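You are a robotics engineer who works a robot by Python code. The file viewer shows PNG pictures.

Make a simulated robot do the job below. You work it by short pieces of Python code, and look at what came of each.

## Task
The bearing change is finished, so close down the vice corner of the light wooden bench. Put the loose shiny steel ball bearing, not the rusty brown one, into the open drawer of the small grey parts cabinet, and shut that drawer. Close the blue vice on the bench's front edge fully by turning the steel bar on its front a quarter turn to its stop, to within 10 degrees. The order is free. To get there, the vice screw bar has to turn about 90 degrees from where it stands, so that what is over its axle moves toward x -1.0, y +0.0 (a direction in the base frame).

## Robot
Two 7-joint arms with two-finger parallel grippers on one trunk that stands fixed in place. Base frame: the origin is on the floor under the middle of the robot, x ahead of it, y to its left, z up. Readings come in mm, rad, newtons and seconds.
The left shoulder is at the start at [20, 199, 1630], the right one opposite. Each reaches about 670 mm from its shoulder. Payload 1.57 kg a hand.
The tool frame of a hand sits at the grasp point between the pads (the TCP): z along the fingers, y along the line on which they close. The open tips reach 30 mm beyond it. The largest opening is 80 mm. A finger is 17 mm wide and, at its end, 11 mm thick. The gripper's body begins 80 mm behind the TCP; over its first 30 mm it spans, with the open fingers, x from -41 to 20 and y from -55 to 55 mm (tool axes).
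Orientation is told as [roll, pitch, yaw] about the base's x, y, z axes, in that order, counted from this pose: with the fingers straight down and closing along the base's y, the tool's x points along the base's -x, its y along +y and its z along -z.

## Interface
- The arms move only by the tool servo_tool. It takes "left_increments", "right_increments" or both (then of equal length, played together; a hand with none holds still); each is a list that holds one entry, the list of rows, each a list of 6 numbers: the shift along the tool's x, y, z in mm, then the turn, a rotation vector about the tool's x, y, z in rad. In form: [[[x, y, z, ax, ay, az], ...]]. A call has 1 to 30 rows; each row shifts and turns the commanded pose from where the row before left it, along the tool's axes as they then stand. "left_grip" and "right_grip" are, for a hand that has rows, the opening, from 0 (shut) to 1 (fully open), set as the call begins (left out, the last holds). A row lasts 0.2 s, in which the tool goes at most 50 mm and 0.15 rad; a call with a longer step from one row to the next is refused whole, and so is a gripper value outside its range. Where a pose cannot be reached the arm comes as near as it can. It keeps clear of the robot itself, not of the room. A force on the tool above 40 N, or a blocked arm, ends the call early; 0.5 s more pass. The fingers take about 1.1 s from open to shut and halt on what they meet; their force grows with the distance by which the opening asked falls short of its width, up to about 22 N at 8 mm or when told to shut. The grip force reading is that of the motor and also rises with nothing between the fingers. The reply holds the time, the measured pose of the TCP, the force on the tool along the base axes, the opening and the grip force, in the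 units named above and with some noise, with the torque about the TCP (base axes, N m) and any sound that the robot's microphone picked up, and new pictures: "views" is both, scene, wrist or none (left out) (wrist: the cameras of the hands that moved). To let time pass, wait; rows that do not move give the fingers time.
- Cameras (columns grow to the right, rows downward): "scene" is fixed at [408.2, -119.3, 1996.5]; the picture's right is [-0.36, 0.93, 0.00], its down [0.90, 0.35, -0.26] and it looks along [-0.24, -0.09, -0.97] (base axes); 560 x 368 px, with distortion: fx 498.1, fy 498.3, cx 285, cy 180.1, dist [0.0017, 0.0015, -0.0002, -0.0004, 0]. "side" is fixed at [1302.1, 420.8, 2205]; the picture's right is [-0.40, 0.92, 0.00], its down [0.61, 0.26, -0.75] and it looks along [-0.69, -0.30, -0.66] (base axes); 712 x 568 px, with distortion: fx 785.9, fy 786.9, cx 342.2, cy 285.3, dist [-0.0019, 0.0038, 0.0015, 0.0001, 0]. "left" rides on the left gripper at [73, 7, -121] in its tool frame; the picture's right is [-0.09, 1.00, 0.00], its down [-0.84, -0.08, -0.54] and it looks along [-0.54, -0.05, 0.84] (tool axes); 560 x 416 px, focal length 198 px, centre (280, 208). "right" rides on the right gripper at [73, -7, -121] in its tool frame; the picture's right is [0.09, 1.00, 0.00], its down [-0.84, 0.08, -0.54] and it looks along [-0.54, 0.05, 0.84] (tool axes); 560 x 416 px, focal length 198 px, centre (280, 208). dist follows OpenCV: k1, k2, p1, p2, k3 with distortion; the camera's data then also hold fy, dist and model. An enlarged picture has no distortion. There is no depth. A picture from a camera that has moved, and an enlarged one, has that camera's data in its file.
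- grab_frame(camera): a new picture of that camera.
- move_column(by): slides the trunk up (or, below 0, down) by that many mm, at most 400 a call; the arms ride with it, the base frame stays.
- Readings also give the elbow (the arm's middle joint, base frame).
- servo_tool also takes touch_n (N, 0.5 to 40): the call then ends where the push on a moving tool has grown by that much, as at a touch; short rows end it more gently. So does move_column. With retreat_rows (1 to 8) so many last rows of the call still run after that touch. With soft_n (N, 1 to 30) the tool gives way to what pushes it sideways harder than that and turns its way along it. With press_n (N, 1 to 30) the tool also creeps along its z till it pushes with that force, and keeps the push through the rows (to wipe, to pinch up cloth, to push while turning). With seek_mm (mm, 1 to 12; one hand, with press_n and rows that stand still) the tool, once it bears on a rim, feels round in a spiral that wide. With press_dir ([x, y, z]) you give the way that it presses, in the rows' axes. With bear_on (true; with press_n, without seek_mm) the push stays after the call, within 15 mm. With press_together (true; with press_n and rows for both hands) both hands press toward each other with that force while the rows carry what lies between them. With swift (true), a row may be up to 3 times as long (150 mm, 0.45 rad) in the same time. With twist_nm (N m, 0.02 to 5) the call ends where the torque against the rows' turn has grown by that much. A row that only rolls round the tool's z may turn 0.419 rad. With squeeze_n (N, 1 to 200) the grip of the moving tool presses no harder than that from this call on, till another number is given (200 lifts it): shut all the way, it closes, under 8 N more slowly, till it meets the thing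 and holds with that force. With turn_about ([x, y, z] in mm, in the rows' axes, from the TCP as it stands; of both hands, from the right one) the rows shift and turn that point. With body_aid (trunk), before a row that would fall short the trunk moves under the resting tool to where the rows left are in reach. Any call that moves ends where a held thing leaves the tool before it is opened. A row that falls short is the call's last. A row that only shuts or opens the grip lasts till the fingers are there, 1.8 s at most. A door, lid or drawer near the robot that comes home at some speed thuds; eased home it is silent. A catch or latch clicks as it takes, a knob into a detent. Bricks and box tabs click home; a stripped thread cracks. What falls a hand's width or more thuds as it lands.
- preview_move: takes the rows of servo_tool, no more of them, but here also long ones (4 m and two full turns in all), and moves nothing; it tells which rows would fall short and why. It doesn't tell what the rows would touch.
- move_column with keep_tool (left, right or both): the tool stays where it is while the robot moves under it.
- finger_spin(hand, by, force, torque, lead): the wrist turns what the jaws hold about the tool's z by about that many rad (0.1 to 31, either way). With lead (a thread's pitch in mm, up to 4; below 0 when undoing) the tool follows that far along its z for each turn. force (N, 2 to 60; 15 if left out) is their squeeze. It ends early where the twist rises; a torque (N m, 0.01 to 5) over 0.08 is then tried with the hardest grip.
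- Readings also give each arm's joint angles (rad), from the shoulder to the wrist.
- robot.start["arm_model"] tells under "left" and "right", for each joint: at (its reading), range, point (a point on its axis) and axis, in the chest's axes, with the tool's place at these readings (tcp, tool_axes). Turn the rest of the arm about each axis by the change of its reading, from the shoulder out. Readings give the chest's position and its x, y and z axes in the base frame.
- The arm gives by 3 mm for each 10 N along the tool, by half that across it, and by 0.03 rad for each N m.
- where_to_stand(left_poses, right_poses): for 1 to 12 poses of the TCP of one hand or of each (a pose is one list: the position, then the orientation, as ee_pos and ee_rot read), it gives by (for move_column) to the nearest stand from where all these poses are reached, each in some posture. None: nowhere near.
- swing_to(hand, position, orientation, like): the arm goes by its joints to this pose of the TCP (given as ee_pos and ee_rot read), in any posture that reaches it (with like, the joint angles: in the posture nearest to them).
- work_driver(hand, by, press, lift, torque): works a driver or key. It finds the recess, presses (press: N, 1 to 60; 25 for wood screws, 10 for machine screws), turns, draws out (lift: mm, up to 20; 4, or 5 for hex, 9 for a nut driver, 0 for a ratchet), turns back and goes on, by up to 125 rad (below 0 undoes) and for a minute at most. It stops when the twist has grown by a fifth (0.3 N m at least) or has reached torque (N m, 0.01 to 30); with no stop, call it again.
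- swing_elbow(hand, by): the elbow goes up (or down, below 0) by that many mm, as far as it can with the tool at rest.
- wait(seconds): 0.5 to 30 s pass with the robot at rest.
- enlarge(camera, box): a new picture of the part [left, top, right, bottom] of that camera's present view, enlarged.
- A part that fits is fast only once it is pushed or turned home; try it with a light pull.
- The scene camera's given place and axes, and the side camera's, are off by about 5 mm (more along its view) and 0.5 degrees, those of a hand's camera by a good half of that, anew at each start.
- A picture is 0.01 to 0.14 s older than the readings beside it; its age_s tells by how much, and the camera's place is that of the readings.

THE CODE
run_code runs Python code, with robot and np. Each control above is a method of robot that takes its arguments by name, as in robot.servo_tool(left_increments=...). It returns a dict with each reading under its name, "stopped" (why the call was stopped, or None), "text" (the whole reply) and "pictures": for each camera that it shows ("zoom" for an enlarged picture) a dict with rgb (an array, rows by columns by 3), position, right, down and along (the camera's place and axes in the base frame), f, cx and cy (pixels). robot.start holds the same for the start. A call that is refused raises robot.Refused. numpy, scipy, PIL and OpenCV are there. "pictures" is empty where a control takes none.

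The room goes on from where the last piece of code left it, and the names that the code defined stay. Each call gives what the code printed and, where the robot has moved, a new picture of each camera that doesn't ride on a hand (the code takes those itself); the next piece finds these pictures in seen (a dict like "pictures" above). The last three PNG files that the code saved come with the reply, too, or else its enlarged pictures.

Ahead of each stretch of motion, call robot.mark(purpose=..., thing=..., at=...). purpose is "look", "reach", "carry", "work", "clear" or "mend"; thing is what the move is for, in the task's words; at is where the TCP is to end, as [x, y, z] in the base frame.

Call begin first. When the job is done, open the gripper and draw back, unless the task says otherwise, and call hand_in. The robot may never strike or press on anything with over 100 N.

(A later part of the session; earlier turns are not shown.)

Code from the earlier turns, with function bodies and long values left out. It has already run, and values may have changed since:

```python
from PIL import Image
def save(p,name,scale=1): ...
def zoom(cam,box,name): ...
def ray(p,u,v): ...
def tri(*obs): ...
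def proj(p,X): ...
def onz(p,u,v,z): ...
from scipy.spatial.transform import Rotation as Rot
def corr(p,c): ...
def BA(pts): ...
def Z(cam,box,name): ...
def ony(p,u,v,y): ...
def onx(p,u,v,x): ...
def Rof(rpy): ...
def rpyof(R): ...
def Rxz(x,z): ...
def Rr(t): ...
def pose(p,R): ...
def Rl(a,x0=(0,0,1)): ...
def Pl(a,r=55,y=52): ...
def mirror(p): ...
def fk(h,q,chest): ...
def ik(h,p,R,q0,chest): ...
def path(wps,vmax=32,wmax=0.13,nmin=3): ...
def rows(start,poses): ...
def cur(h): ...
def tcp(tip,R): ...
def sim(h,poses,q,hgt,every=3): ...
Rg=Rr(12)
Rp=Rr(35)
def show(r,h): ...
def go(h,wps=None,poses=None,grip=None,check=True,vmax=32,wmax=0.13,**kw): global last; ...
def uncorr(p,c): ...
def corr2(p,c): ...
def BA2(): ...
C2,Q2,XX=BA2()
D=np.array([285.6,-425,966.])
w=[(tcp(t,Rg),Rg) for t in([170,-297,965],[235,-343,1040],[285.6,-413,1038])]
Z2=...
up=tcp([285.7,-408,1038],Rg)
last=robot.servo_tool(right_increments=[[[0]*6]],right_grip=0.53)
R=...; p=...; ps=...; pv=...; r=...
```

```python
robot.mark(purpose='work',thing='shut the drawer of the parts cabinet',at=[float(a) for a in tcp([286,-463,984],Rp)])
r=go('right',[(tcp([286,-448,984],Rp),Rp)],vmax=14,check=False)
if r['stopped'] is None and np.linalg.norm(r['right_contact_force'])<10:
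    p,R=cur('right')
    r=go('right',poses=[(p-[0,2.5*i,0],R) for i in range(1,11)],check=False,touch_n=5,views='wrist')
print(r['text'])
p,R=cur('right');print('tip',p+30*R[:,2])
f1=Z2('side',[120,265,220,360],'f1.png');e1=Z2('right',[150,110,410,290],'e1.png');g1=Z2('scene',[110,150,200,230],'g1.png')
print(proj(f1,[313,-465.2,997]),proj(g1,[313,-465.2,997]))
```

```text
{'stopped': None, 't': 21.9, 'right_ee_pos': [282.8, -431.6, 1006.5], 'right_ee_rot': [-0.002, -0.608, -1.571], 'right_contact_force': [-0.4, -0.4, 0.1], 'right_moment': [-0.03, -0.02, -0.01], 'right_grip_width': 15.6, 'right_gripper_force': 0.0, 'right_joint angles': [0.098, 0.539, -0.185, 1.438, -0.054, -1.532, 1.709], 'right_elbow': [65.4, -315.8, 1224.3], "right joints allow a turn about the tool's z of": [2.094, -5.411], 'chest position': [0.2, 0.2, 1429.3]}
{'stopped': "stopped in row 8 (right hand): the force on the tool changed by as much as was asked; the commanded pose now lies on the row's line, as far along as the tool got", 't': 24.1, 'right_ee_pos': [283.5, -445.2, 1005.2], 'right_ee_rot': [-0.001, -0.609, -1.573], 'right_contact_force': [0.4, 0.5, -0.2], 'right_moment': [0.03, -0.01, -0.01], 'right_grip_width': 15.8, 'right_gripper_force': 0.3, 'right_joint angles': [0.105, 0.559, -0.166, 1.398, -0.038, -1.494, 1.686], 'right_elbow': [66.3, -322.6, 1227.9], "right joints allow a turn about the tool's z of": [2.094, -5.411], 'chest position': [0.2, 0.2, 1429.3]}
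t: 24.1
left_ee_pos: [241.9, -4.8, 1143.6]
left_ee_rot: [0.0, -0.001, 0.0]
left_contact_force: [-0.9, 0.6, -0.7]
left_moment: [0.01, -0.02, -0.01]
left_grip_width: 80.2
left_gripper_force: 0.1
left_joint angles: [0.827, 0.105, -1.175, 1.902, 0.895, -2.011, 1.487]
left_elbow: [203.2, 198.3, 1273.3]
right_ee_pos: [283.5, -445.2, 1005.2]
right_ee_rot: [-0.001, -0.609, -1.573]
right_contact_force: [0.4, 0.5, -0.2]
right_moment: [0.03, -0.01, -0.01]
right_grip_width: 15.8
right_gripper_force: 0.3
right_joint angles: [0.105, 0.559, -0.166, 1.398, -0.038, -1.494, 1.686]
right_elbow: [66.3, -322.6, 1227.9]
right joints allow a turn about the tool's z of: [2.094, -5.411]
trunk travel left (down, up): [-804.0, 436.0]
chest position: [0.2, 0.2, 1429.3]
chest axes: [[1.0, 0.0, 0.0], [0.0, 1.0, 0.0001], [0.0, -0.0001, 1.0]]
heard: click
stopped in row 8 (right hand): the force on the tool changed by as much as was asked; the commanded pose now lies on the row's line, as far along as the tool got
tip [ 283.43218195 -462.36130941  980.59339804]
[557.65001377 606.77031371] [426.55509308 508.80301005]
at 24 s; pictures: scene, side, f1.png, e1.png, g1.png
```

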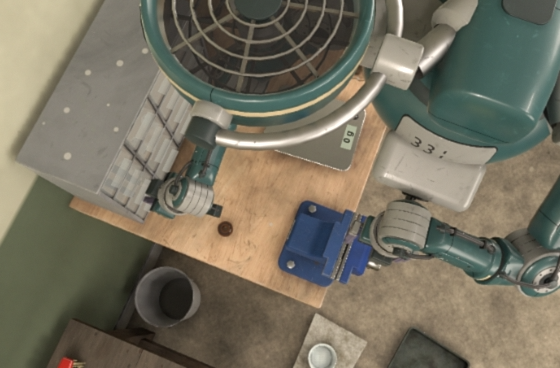

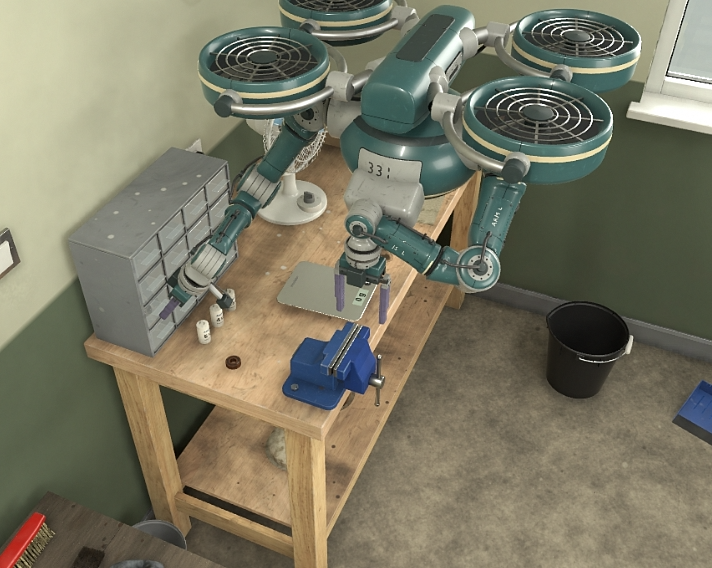

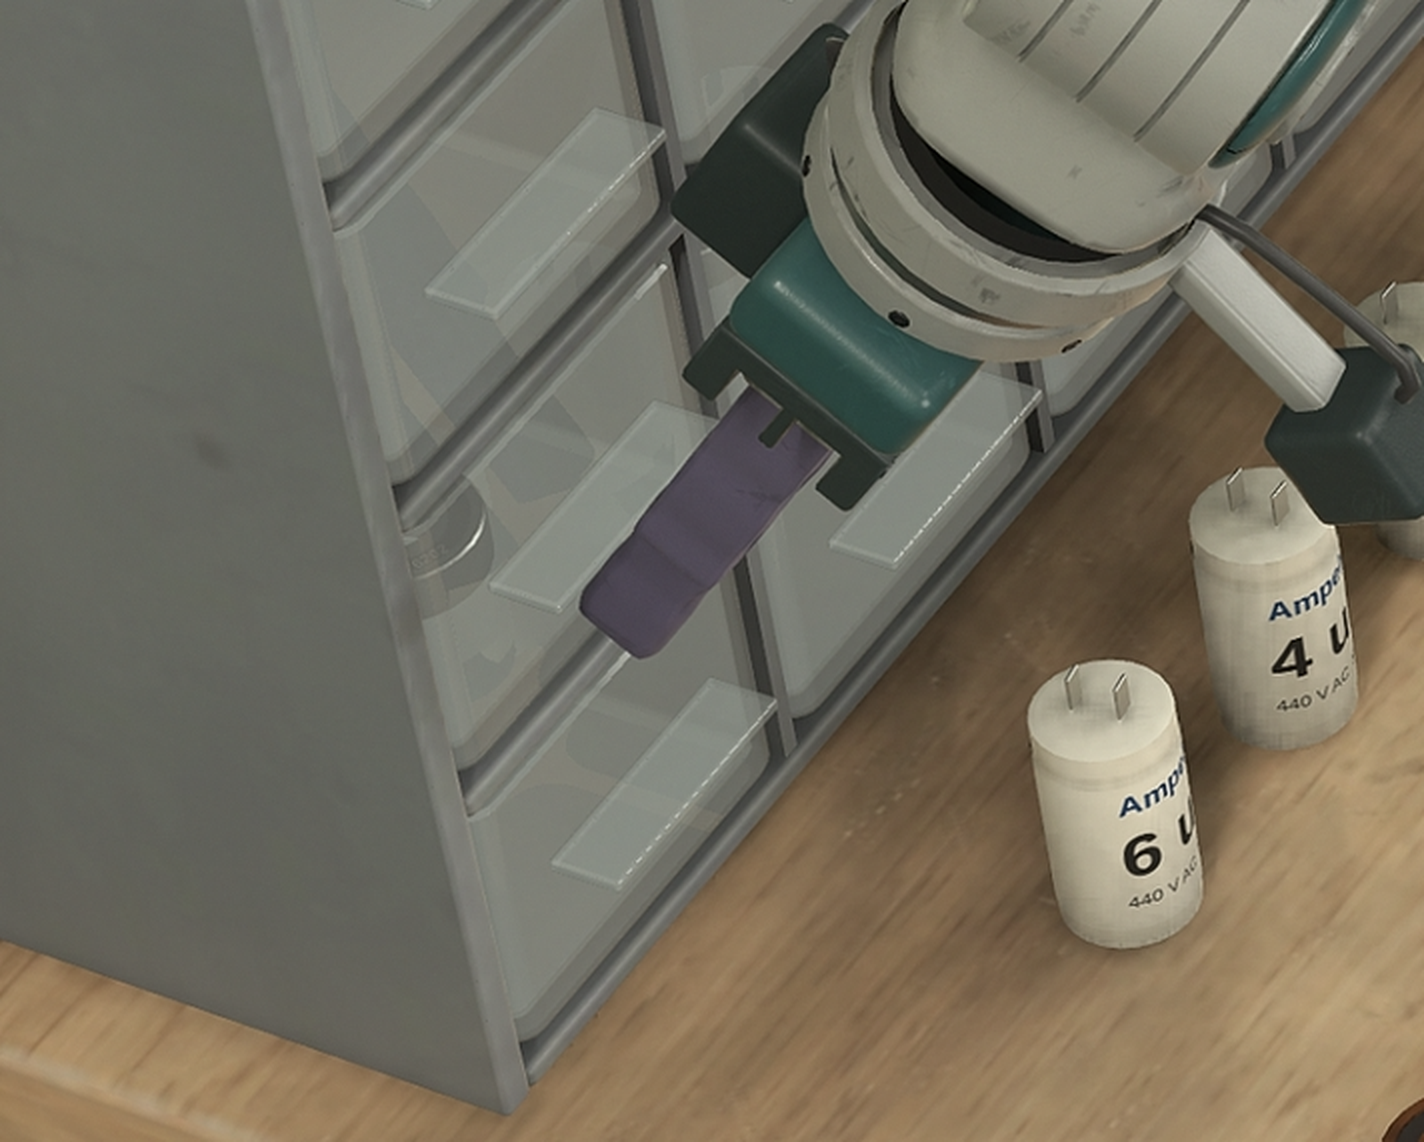

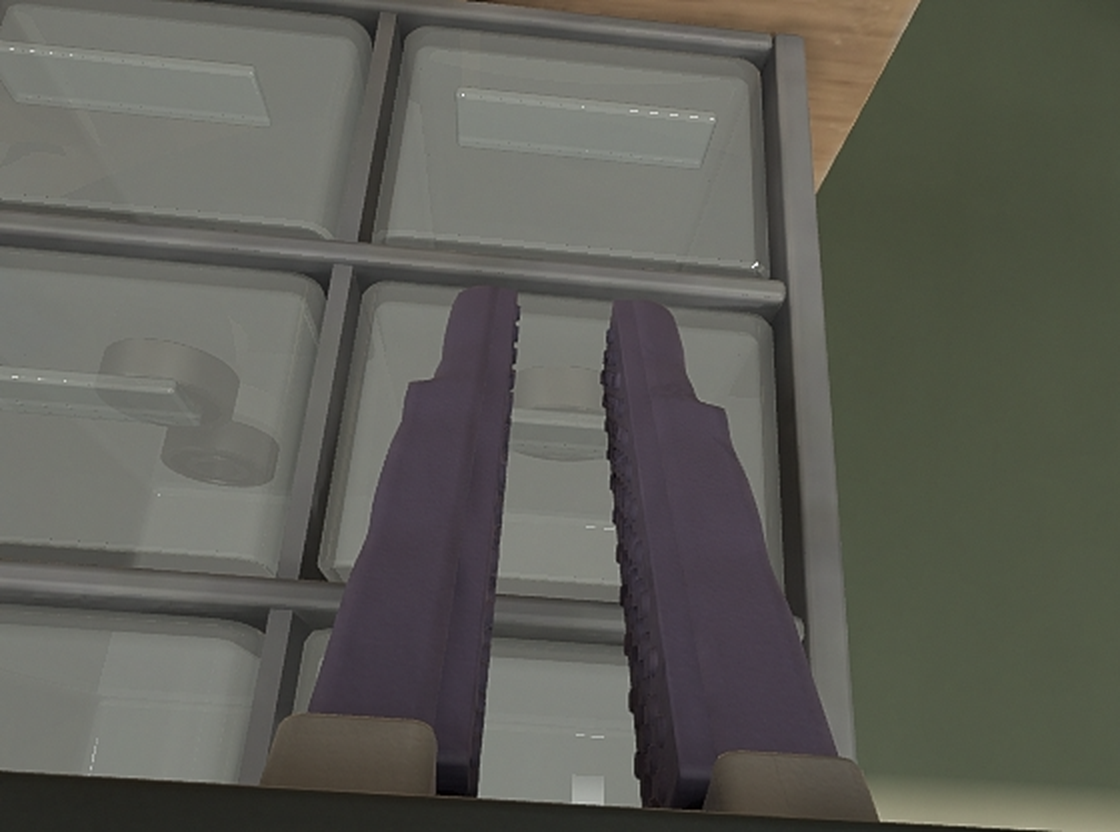

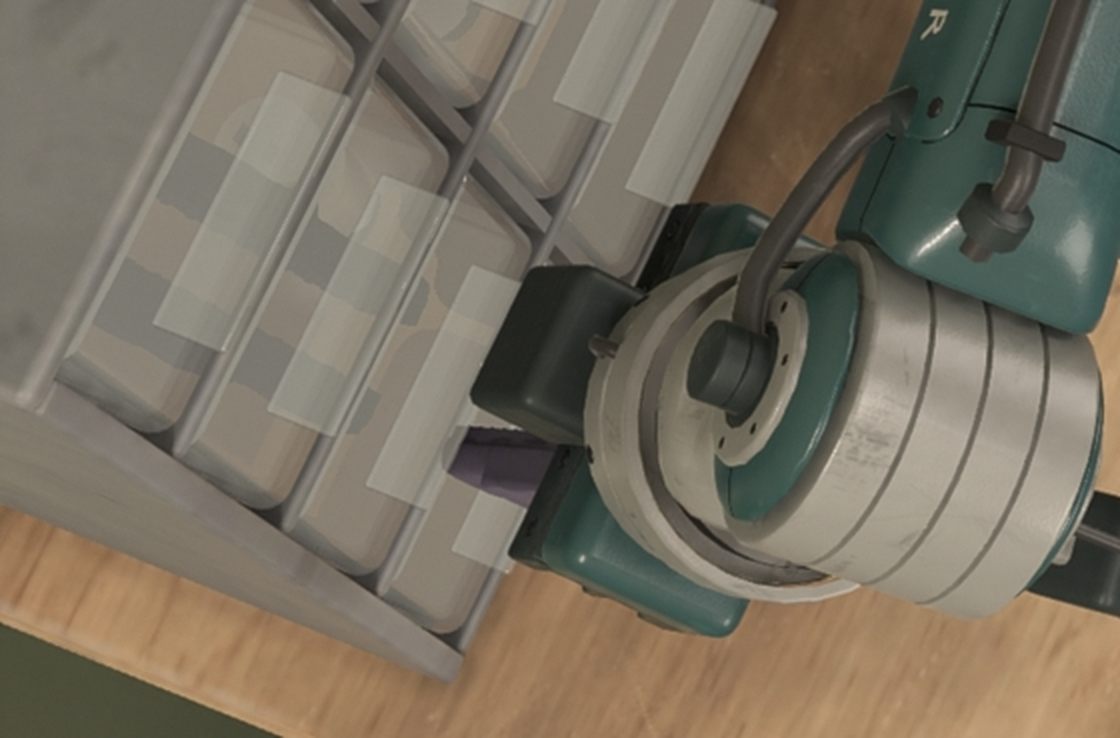

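```python
sd2=corr2(seen['side'],C2['side'])
X,e=tri((sd2,540,113),(mirror(sd2),266,57));print('front duct hub',X,e)
Xr=onz(sd2,578,37,X[2]);print('rear hub',Xr,'rim',onz(sd2,641,42,X[2]-10),'front rim bottom',onx(sd2,565,89,Xr[0]+120),onx(sd2,545,184,X[0]+120))
for q in ([0.1,0.42,-0.17,1.95,-0.04,-1.55,1.69],[0.05,0.42,-0.17,2.1,-0.04,-1.65,1.69]):
    p,R,J=fk('right',q,np.array([0,0,1429.]));print(p.round(),R.round(2),J[[3,5]].round())
pL=robot.grab_frame(camera='left')['pictures']['left'];save(pL,'l.png',2)
uv=proj(pL,[237,36,960]);l1=Z2('left',[int(uv[0]-75),int(uv[1]-50),int(uv[0]+55),int(uv[1]+50)],'l1.png')
print(proj(l1,XX['bartop']))
V=Q2['v1'];print('hub face',onx(V,895,680,236.8),'bar/hub',onx(V,830,600,236.8),'top',onx(V,843,316,236.8),'bot',onx(V,812,985,236.8))
```

```text
front duct hub [ 116.   254.5 1561.8] [0.6, 0.6]
rear hub [-201.3  255.  1561.8] rim [-250.6  368.3 1551.8] front rim bottom [ -81.3  264.1 1511.8] [ 236.   298.9 1508. ]
[ 374. -309. 1101.] [[-0.01  0.88  0.47]
 [ 0.92  0.19 -0.35]
 [-0.4   0.43 -0.81]] [[  68. -292. 1212.]
 [ 275. -236. 1271.]]
[ 354. -295. 1117.] [[-0.02  0.88  0.48]
 [ 0.92  0.21 -0.34]
 [-0.39  0.43 -0.81]] [[  57. -292. 1210.]
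 [ 254. -225. 1287.]]
[668.0378112  466.10515877]
hub face [236.8  46.8 926.1] bar/hub [236.8  35.8 939.2] top [ 236.8   35.9 1001.3] bot [236.8  35.7 849.7]
at 24 s; pictures: l.png, l1.png
```

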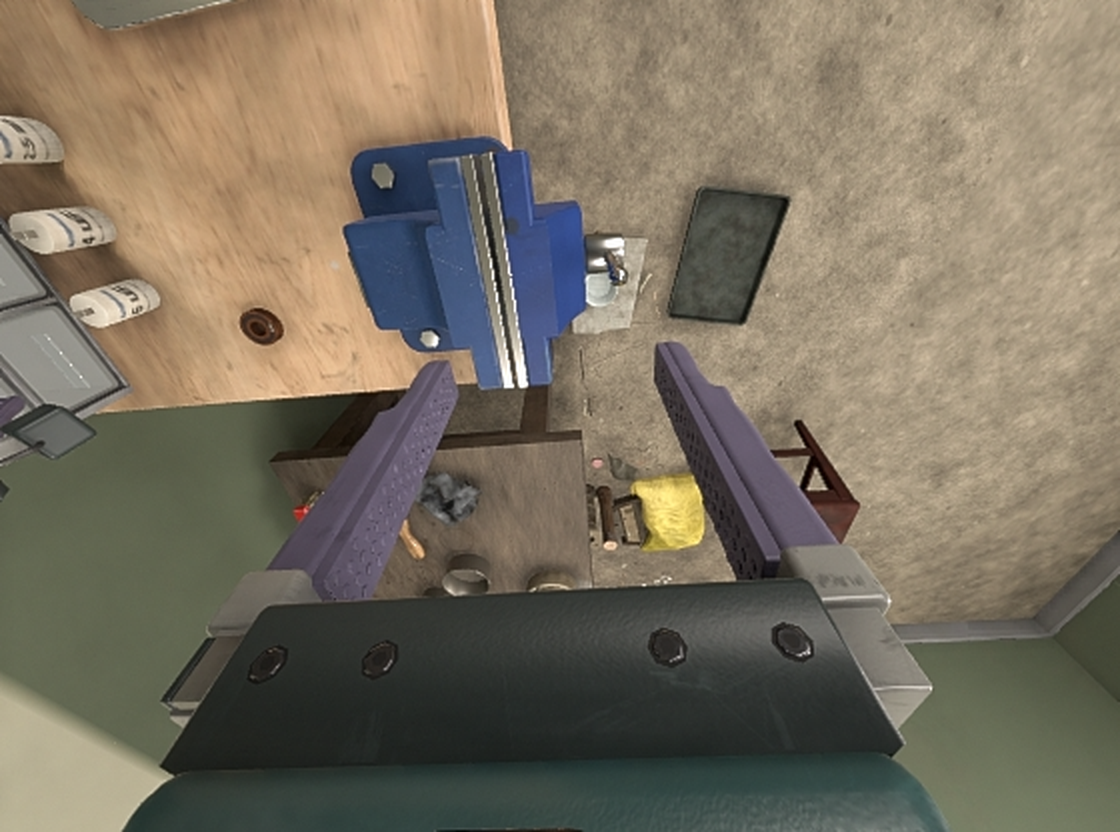

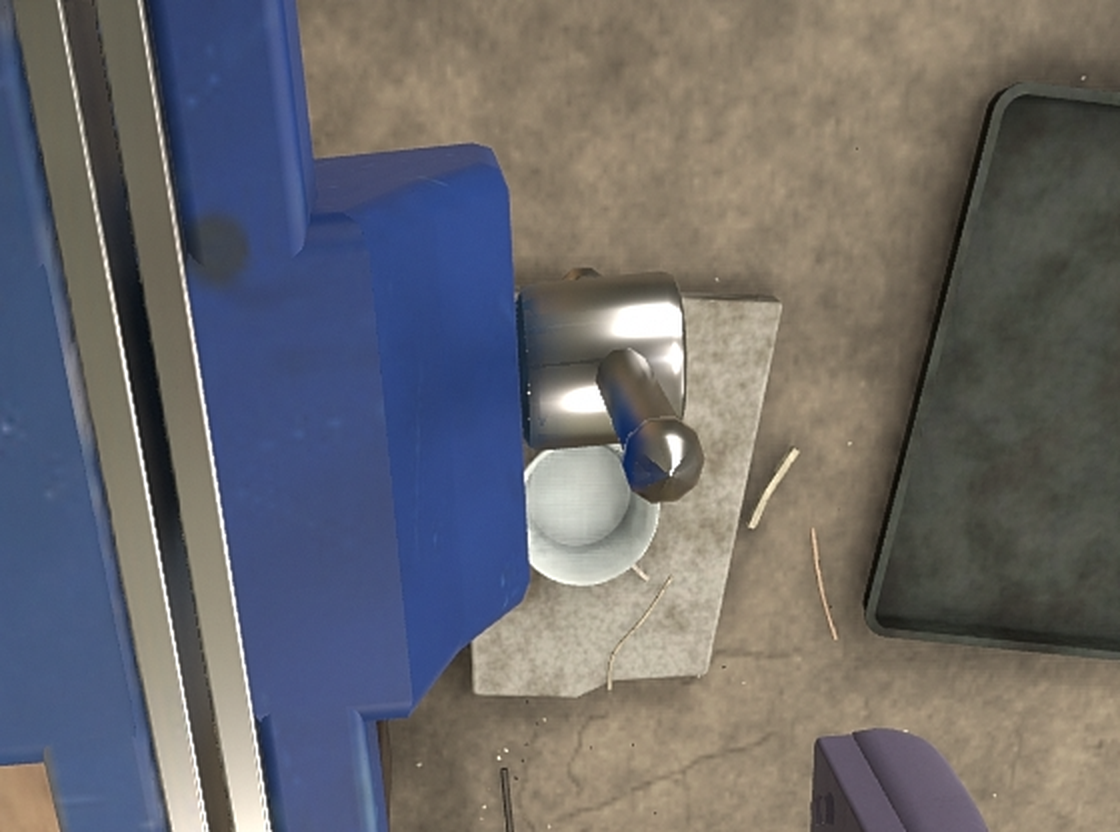

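```python
pe,Re,_=fk('right',[0.05,0.42,-0.17,2.1,-0.04,-1.65,1.69],np.array([0,0,1429.]));Re=Rot.from_matrix(Re).as_matrix()
p,R=cur('right')
ps=path([(p,R),(p+[3,40,15],R),(pe,Re)])
pv=robot.preview_move(right_increments=rows(cur('right'),ps));print(pv['text'])
AX=np.array([236.8,35.8,926.]);RR=54
def Pl(a,r=RR,y=53.5): a=np.radians(a);return np.array([AX[0]-r*np.sin(a),y,AX[2]+r*np.cos(a)])
DROP=115
if 'every row is in reach' in pv['text']:
    robot.mark(purpose='clear',thing='shut drawer of the parts cabinet',at=[float(a) for a in pe])
    r=go('right',poses=ps,check=False,grip=1.0);print([l for l in r['text'].split('\n') if 'heard' in l])
psl=path([cur('left'),(Pl(0,RR,100)+[0,0,DROP],Rl(0))])
print(len(psl),robot.preview_move(left_increments=rows(cur('left'),psl))['text'])
q=sim('left',psl,last['left_joint angles'],200)
q=sim('left',[(Pl(a),Rl(a)) for a in range(0,101,5)],q,200+DROP,5)
f1=Z2('side',[120,265,220,360],'f1.png')
```

```text
every row is in reach
{'stopped': None, 't': 26.4, 'right_ee_pos': [353.8, -297.6, 1119.2], 'right_ee_rot': [0.492, -0.399, -1.554], 'right_contact_force': [0.1, 0.9, 0.3], 'right_moment': [0.01, 0.01, -0.04], 'right_grip_width': 79.4, 'right_gripper_force': 0.0, 'right_joint angles': [0.056, 0.456, -0.187, 2.107, -0.014, -1.653, 1.728], 'right_elbow': [57.1, -300.0, 1215.8], "right joints allow a turn about the tool's z of": [1.92, -5.76], 'chest position': [0.2, 0.2, 1429.5]}
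[]
19 every row is in reach
[ 242.   -3. 1143.] [ 0.81  0.12 -1.15  1.91  0.91 -2.    1.49] 0.0 elbow [ 202.  205. 1272.]
[ 241.   14. 1135.] [ 0.68  0.28 -0.94  1.91  1.06 -1.87  1.48] 0.0 elbow [ 180.  244. 1255.]
[ 240.   32. 1126.] [ 0.51  0.41 -0.72  1.85  1.25 -1.73  1.42] 0.0 elbow [ 147.  279. 1241.]
[ 239.   51. 1118.] [ 0.33  0.49 -0.52  1.72  1.47 -1.61  1.34] 0.0 elbow [ 112.  299. 1230.]
[ 238.   69. 1109.] [ 0.17  0.5  -0.36  1.54  1.69 -1.56  1.24] 0.0 elbow [  81.  305. 1222.]
[ 237.   88. 1101.] [ 0.06  0.46 -0.23  1.32  1.89 -1.57  1.16] 0.0 elbow [  58.  299. 1214.]
[ 237.  100. 1095.] [ 0.    0.42 -0.16  1.16  2.01 -1.6   1.14] 0.0 elbow [  47.  292. 1209.]
[237.  54. 980.] [-0.02  0.33 -0.21  1.25  1.95 -1.49  1.18] 0.0 elbow [  42.  272. 1086.]
[214.  54. 975.] [-0.11  0.32 -0.16  1.32  1.92 -1.5   0.73] 0.0 elbow [  20.  269. 1084.]
[195.  54. 961.] [-0.16  0.28 -0.12  1.29  1.88 -1.54  0.23] 0.0 elbow [   9.  263. 1082.]
[185.  54. 940.] [-0.14  0.25 -0.1   1.16  1.84 -1.58 -0.31] 0.0 elbow [  12.  255. 1080.]
[184.  54. 917.] [-0.06  0.21 -0.1   0.93  1.8  -1.62 -0.88] 0.0 elbow [  32.  247. 1079.]
at 26 s; pictures: scene, side, f1.png
```

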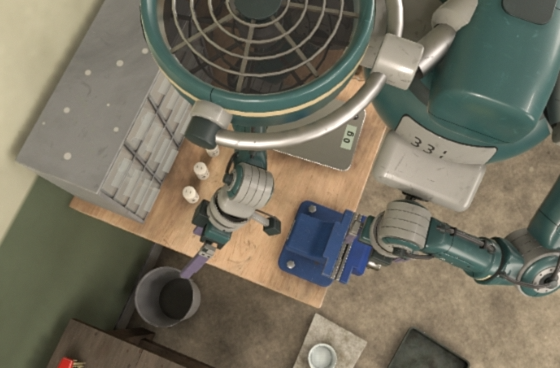

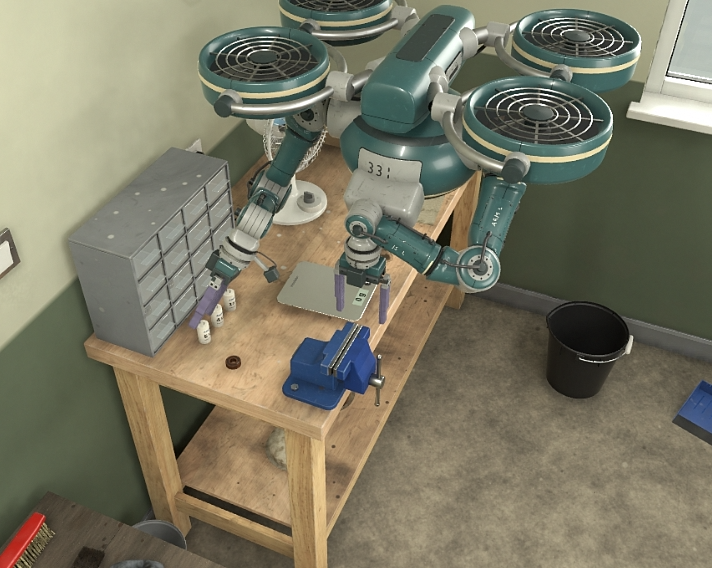

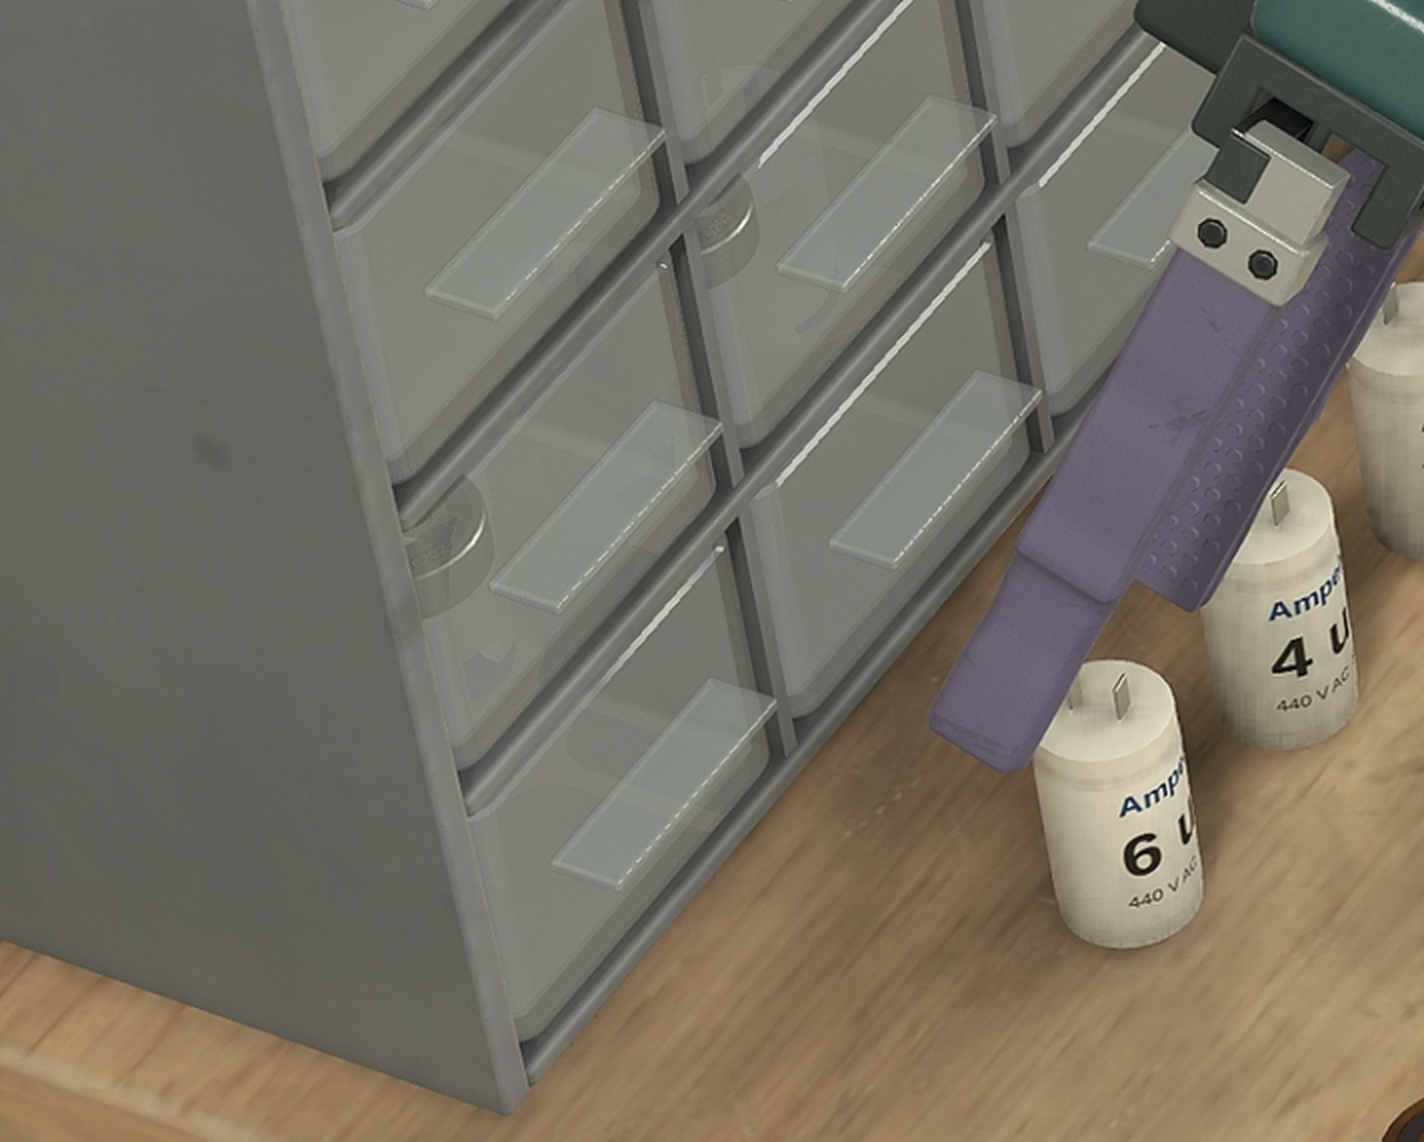

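```python
robot.mark(purpose='reach',thing='steel bar of the blue vice',at=[float(a) for a in Pl(0)])
r=go('left',poses=psl,check=False,grip=0.42)
p,R=cur('left');print(p,R.round(3))
if r['stopped'] is None and np.linalg.norm(p-psl[-1][0])<8:
    last=robot.move_column(by=-float(round(p[2]-Pl(0)[2])));print(last['text'])
pL=robot.grab_frame(camera='left')['pictures']['left'];save(pL,'l.png',2)
l1=Z2('left',[190,130,370,330],'l1.png')
for X in ([236.8,35.8,1001.3],[236.8,46.8,926],[236.8,35.8,850]):print(proj(l1,X))
f1=Z2('side',[320,310,450,420],'f1.png')
```

```text
{'stopped': None, 't': 30.4, 'left_ee_pos': [236.9, 99.5, 1095.4], 'left_ee_rot': [2.197, 1.567, -2.516], 'left_contact_force': [-0.4, 0.3, 0.3], 'left_moment': [0.02, -0.01, 0.03], 'left_grip_width': 33.1, 'left_gripper_force': 0.0, 'left_joint angles': [0.049, 0.562, -0.421, 1.161, 2.253, -1.466, 1.052], 'left_elbow': [55.3, 318.7, 1224.0], "left joints allow a turn about the tool's z of": [4.189, -2.269], 'chest position': [0.2, 0.2, 1429.0]}
[ 236.9   99.5 1095.4] [[ 0.003 -1.    -0.001]
 [ 0.002  0.001 -1.   ]
 [ 1.     0.003  0.002]]
t: 32.4
left_ee_pos: [236.1, 100.7, 980.7]
left_ee_rot: [1.447, 1.569, 3.015]
left_contact_force: [0.2, 0.2, -0.4]
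left_moment: [0.0, -0.02, 0.0]
left_grip_width: 33.1
left_gripper_force: 0.0
left_joint angles: [0.051, 0.564, -0.424, 1.164, 2.253, -1.464, 1.052]
left_elbow: [54.2, 319.8, 1109.7]
right_ee_pos: [354.4, -295.4, 1003.2]
right_ee_rot: [0.492, -0.401, -1.553]
right_contact_force: [-0.4, 0.7, -0.3]
right_moment: [0.03, -0.01, -0.01]
right_grip_width: 79.4
right_gripper_force: 0.1
right_joint angles: [0.058, 0.463, -0.192, 2.107, -0.01, -1.653, 1.737]
right_elbow: [54.4, -300.6, 1099.9]
trunk travel left (down, up): [-689.0, 551.0]
chest position: [-1.2, 0.6, 1314.0]
chest axes: [[1.0, 0.0, 0.0], [0.0, 1.0, 0.0], [0.0, 0.0, 1.0]]
[539.31581524  66.70086389]
[569.03395734 374.01218212]
[588.93982605 546.2145654 ]
at 32 s; pictures: scene, side, l.png, l1.png, f1.png
```

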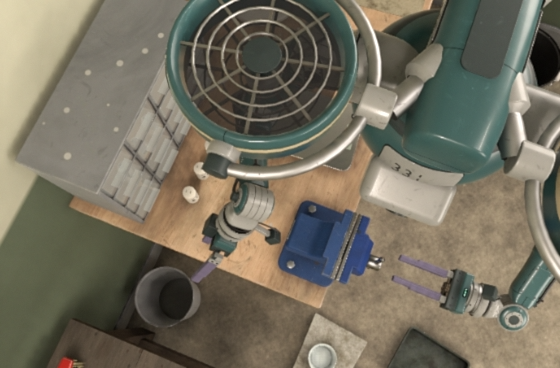

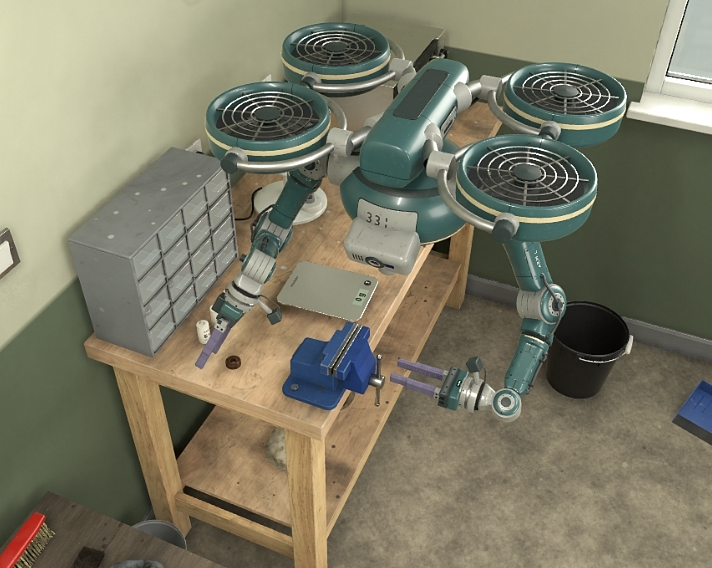

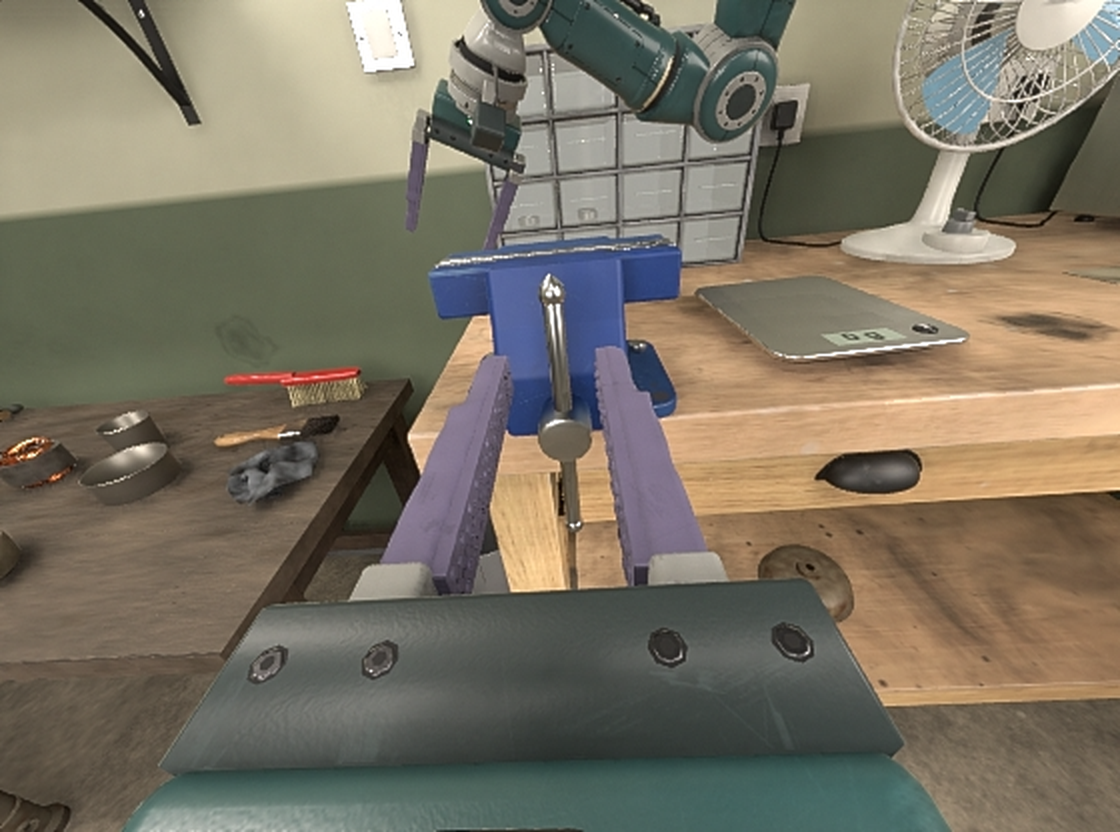

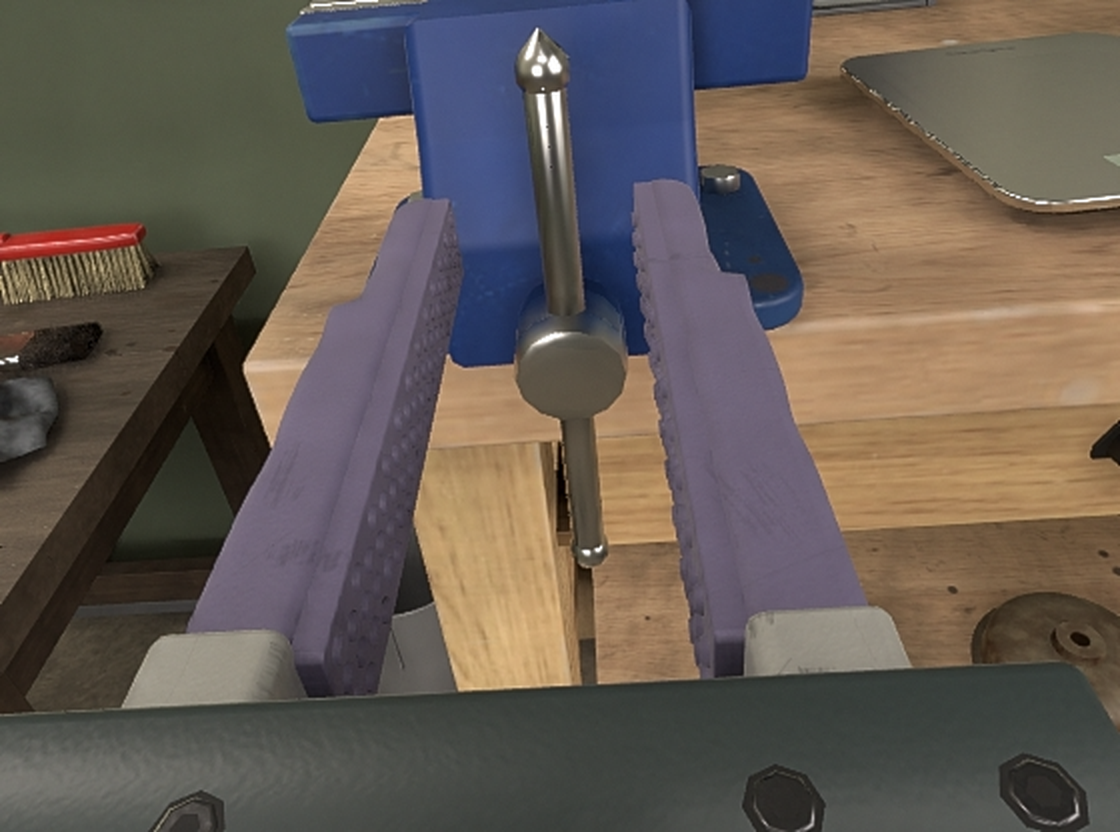

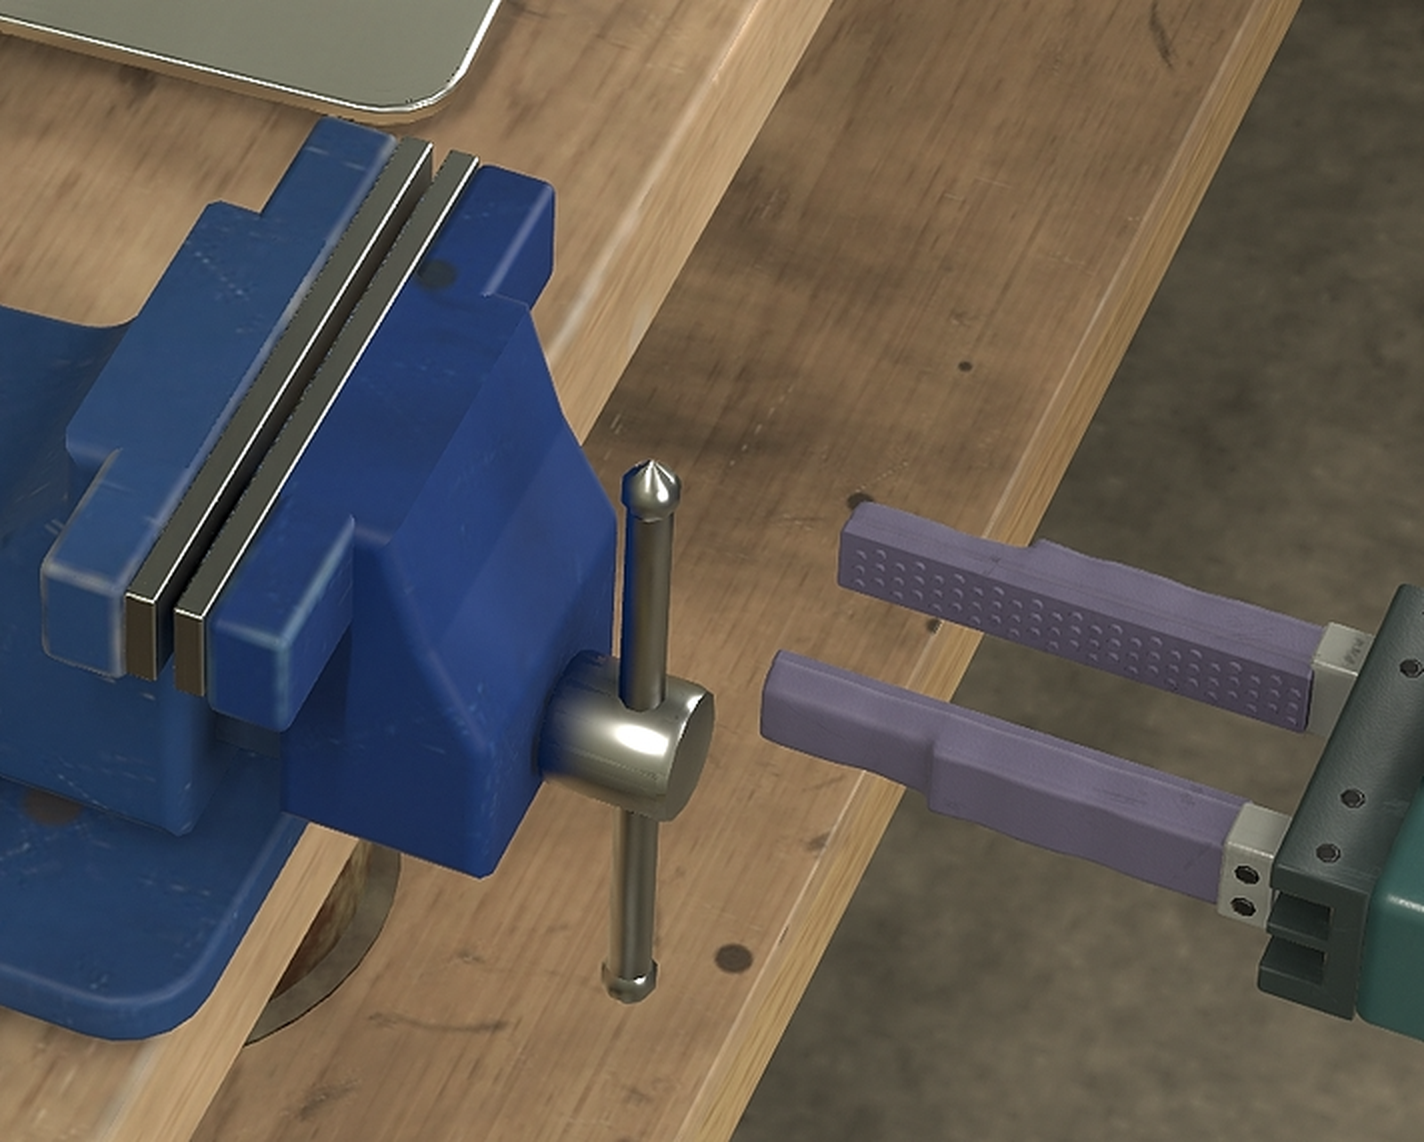

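```python
print(tri((l1,542,69),(f1,651,491)),tri((l1,571,374),(f1,690,757)),tri((l1,590,550),(f1,630,978)))
AX=np.array([236.4,35.8,925.8])
r=go('left',[(Pl(0,RR,52),Rl(0))],vmax=18)
if r['stopped'] is None and np.linalg.norm(r['left_contact_force'])<3:
    last=robot.servo_tool(left_increments=[[[0]*6]],left_grip=0,squeeze_n=15,views='wrist');show(last,'left')
l1=Z2('left',[190,110,370,310],'l1.png');f1=Z2('side',[320,310,450,420],'f1.png')
p0,R0l=cur('left');print(R0l.round(3))
def arc(a,adv=4.5):
    T=Rot.from_rotvec([0,-np.radians(a),0]).as_matrix()
    return AX+T@(p0-AX)-[0,adv*a/90,0],T@R0l
print(robot.preview_move(left_increments=rows((p0,R0l),[arc(a) for a in range(5,106,5)]))['text'])
```

```text
(array([ 236.4,   35.7, 1000.6]), [0.1, 0.1]) (array([236.6,  46.8, 925.6]), [0.4, 0.4]) (array([236.5,  36. , 848.6]), [0.2, 0.2])
preview: every row is in reach
{'stopped': None, 't': 33.8, 'left_ee_pos': [237.9, 52.1, 978.3], 'left_ee_rot': [1.75, 1.57, -2.965], 'left_contact_force': [0.1, 0.5, 0.9], 'left_moment': [-0.02, -0.03, -0.02], 'left_grip_width': 33.1, 'left_gripper_force': 0.2, 'left_joint angles': [0.044, 0.476, -0.469, 1.243, 2.189, -1.339, 1.094], 'left_elbow': [52.9, 298.6, 1099.0], "left joints allow a turn about the tool's z of": [4.189, -2.269], 'chest position': [-1.2, 0.6, 1314.0]}
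{'stopped': None, 't': 35.3, 'left_ee_pos': [236.0, 51.8, 978.8], 'left_ee_rot': [1.331, 1.568, 2.905], 'left_contact_force': [-2.1, -0.3, 0.5], 'left_mean force': [-0.55, 0.14, 0.15], 'left_moment': [-0.08, 0.17, 0.0], 'left_grip_width': 10.0, 'left_gripper_force': 13.8, 'left_joint angles': [0.033, 0.48, -0.466, 1.253, 2.189, -1.332, 1.098], 'left_elbow': [51.7, 300.6, 1096.9], "left joints allow a turn about the tool's z of": [4.189, -2.269], 'chest position': [-1.4, 0.6, 1314.0]}
[[ 0.003 -1.     0.003]
 [-0.001 -0.003 -1.   ]
 [ 1.     0.003 -0.001]]
every row is in reach
at 35 s; pictures: scene, side, l1.png, f1.png
```

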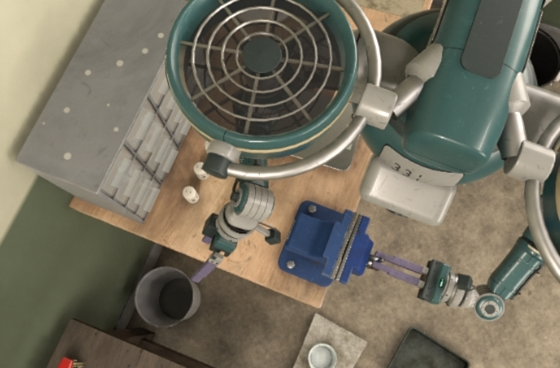

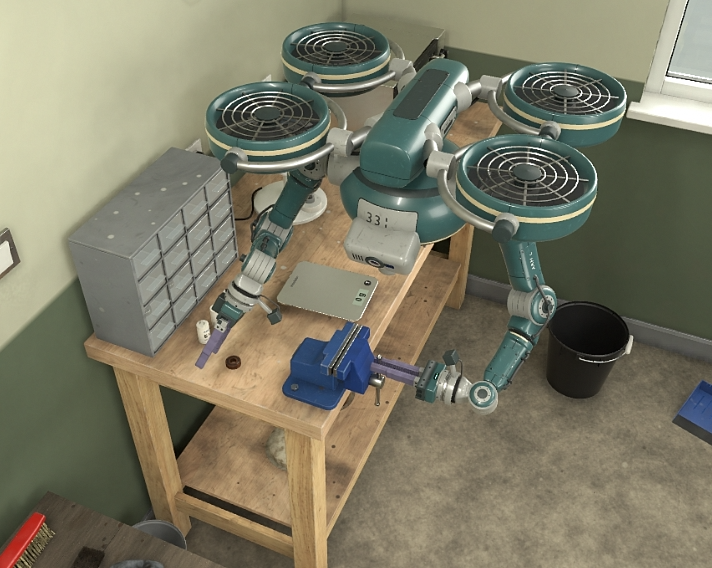

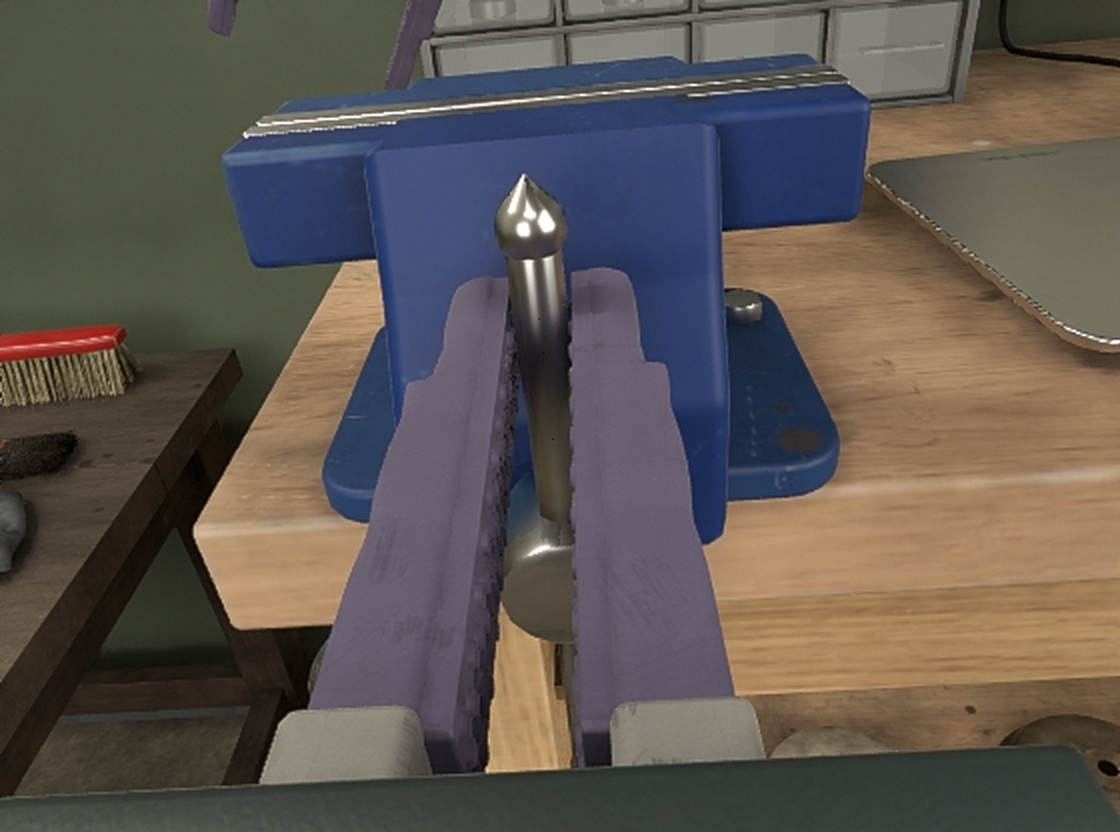

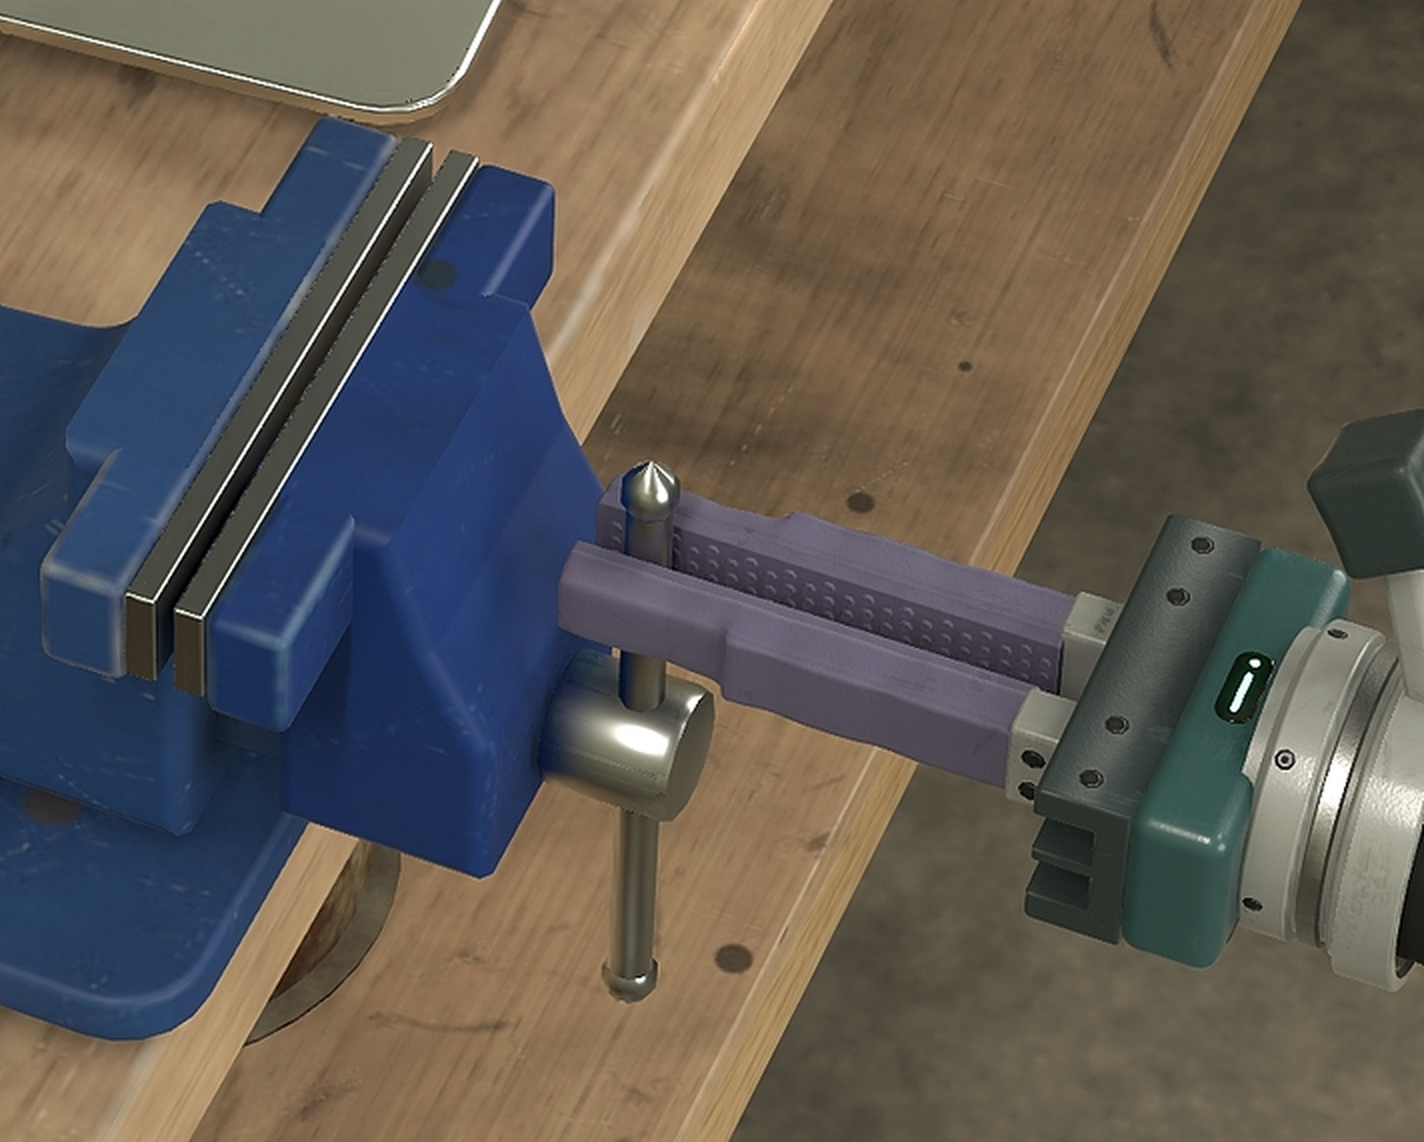

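```python
robot.mark(purpose='work',thing='turn the steel bar of the blue vice to its stop',at=[float(a) for a in arc(90,3.5)[0]])
angs=[2,6,12,18,24,30,36,42,48,54,60,66,71,75,78]
r=go('left',poses=[arc(a,3.5) for a in angs],check=False,views='wrist');print([l for l in r['text'].split('\n') if 'heard' in l])
def ang():
    p,R=cur('left');d=p-AX;return np.degrees(np.arctan2(-d[0],d[2])),np.hypot(d[0],d[2]),np.degrees(np.arctan2(-R[0,0],R[2,0]))
print(ang())
l1=Z2('left',[170,110,390,330],'l1.png');f1=Z2('side',[320,310,450,420],'f1.png')
```

```text
{'stopped': None, 't': 38.8, 'left_ee_pos': [184.1, 49.9, 936.4], 'left_ee_rot': [-1.581, 0.208, -0.005], 'left_contact_force': [-3.7, 3.7, 3.0], 'left_moment': [-0.02, -0.14, -0.1], 'left_grip_width': 10.0, 'left_gripper_force': 13.2, 'left_joint angles': [-0.103, 0.332, -0.286, 1.11, 2.002, -1.485, -0.426], 'left_elbow': [20.8, 268.0, 1085.5], "left joints allow a turn about the tool's z of": [2.618, -3.665], 'chest position': [-1.5, 1.0, 1314.0]}
[]
(np.float64(78.54266966790966), np.float64(53.36337695461187), np.float64(78.08233315046051))
at 39 s; pictures: scene, side, l1.png, f1.png
```

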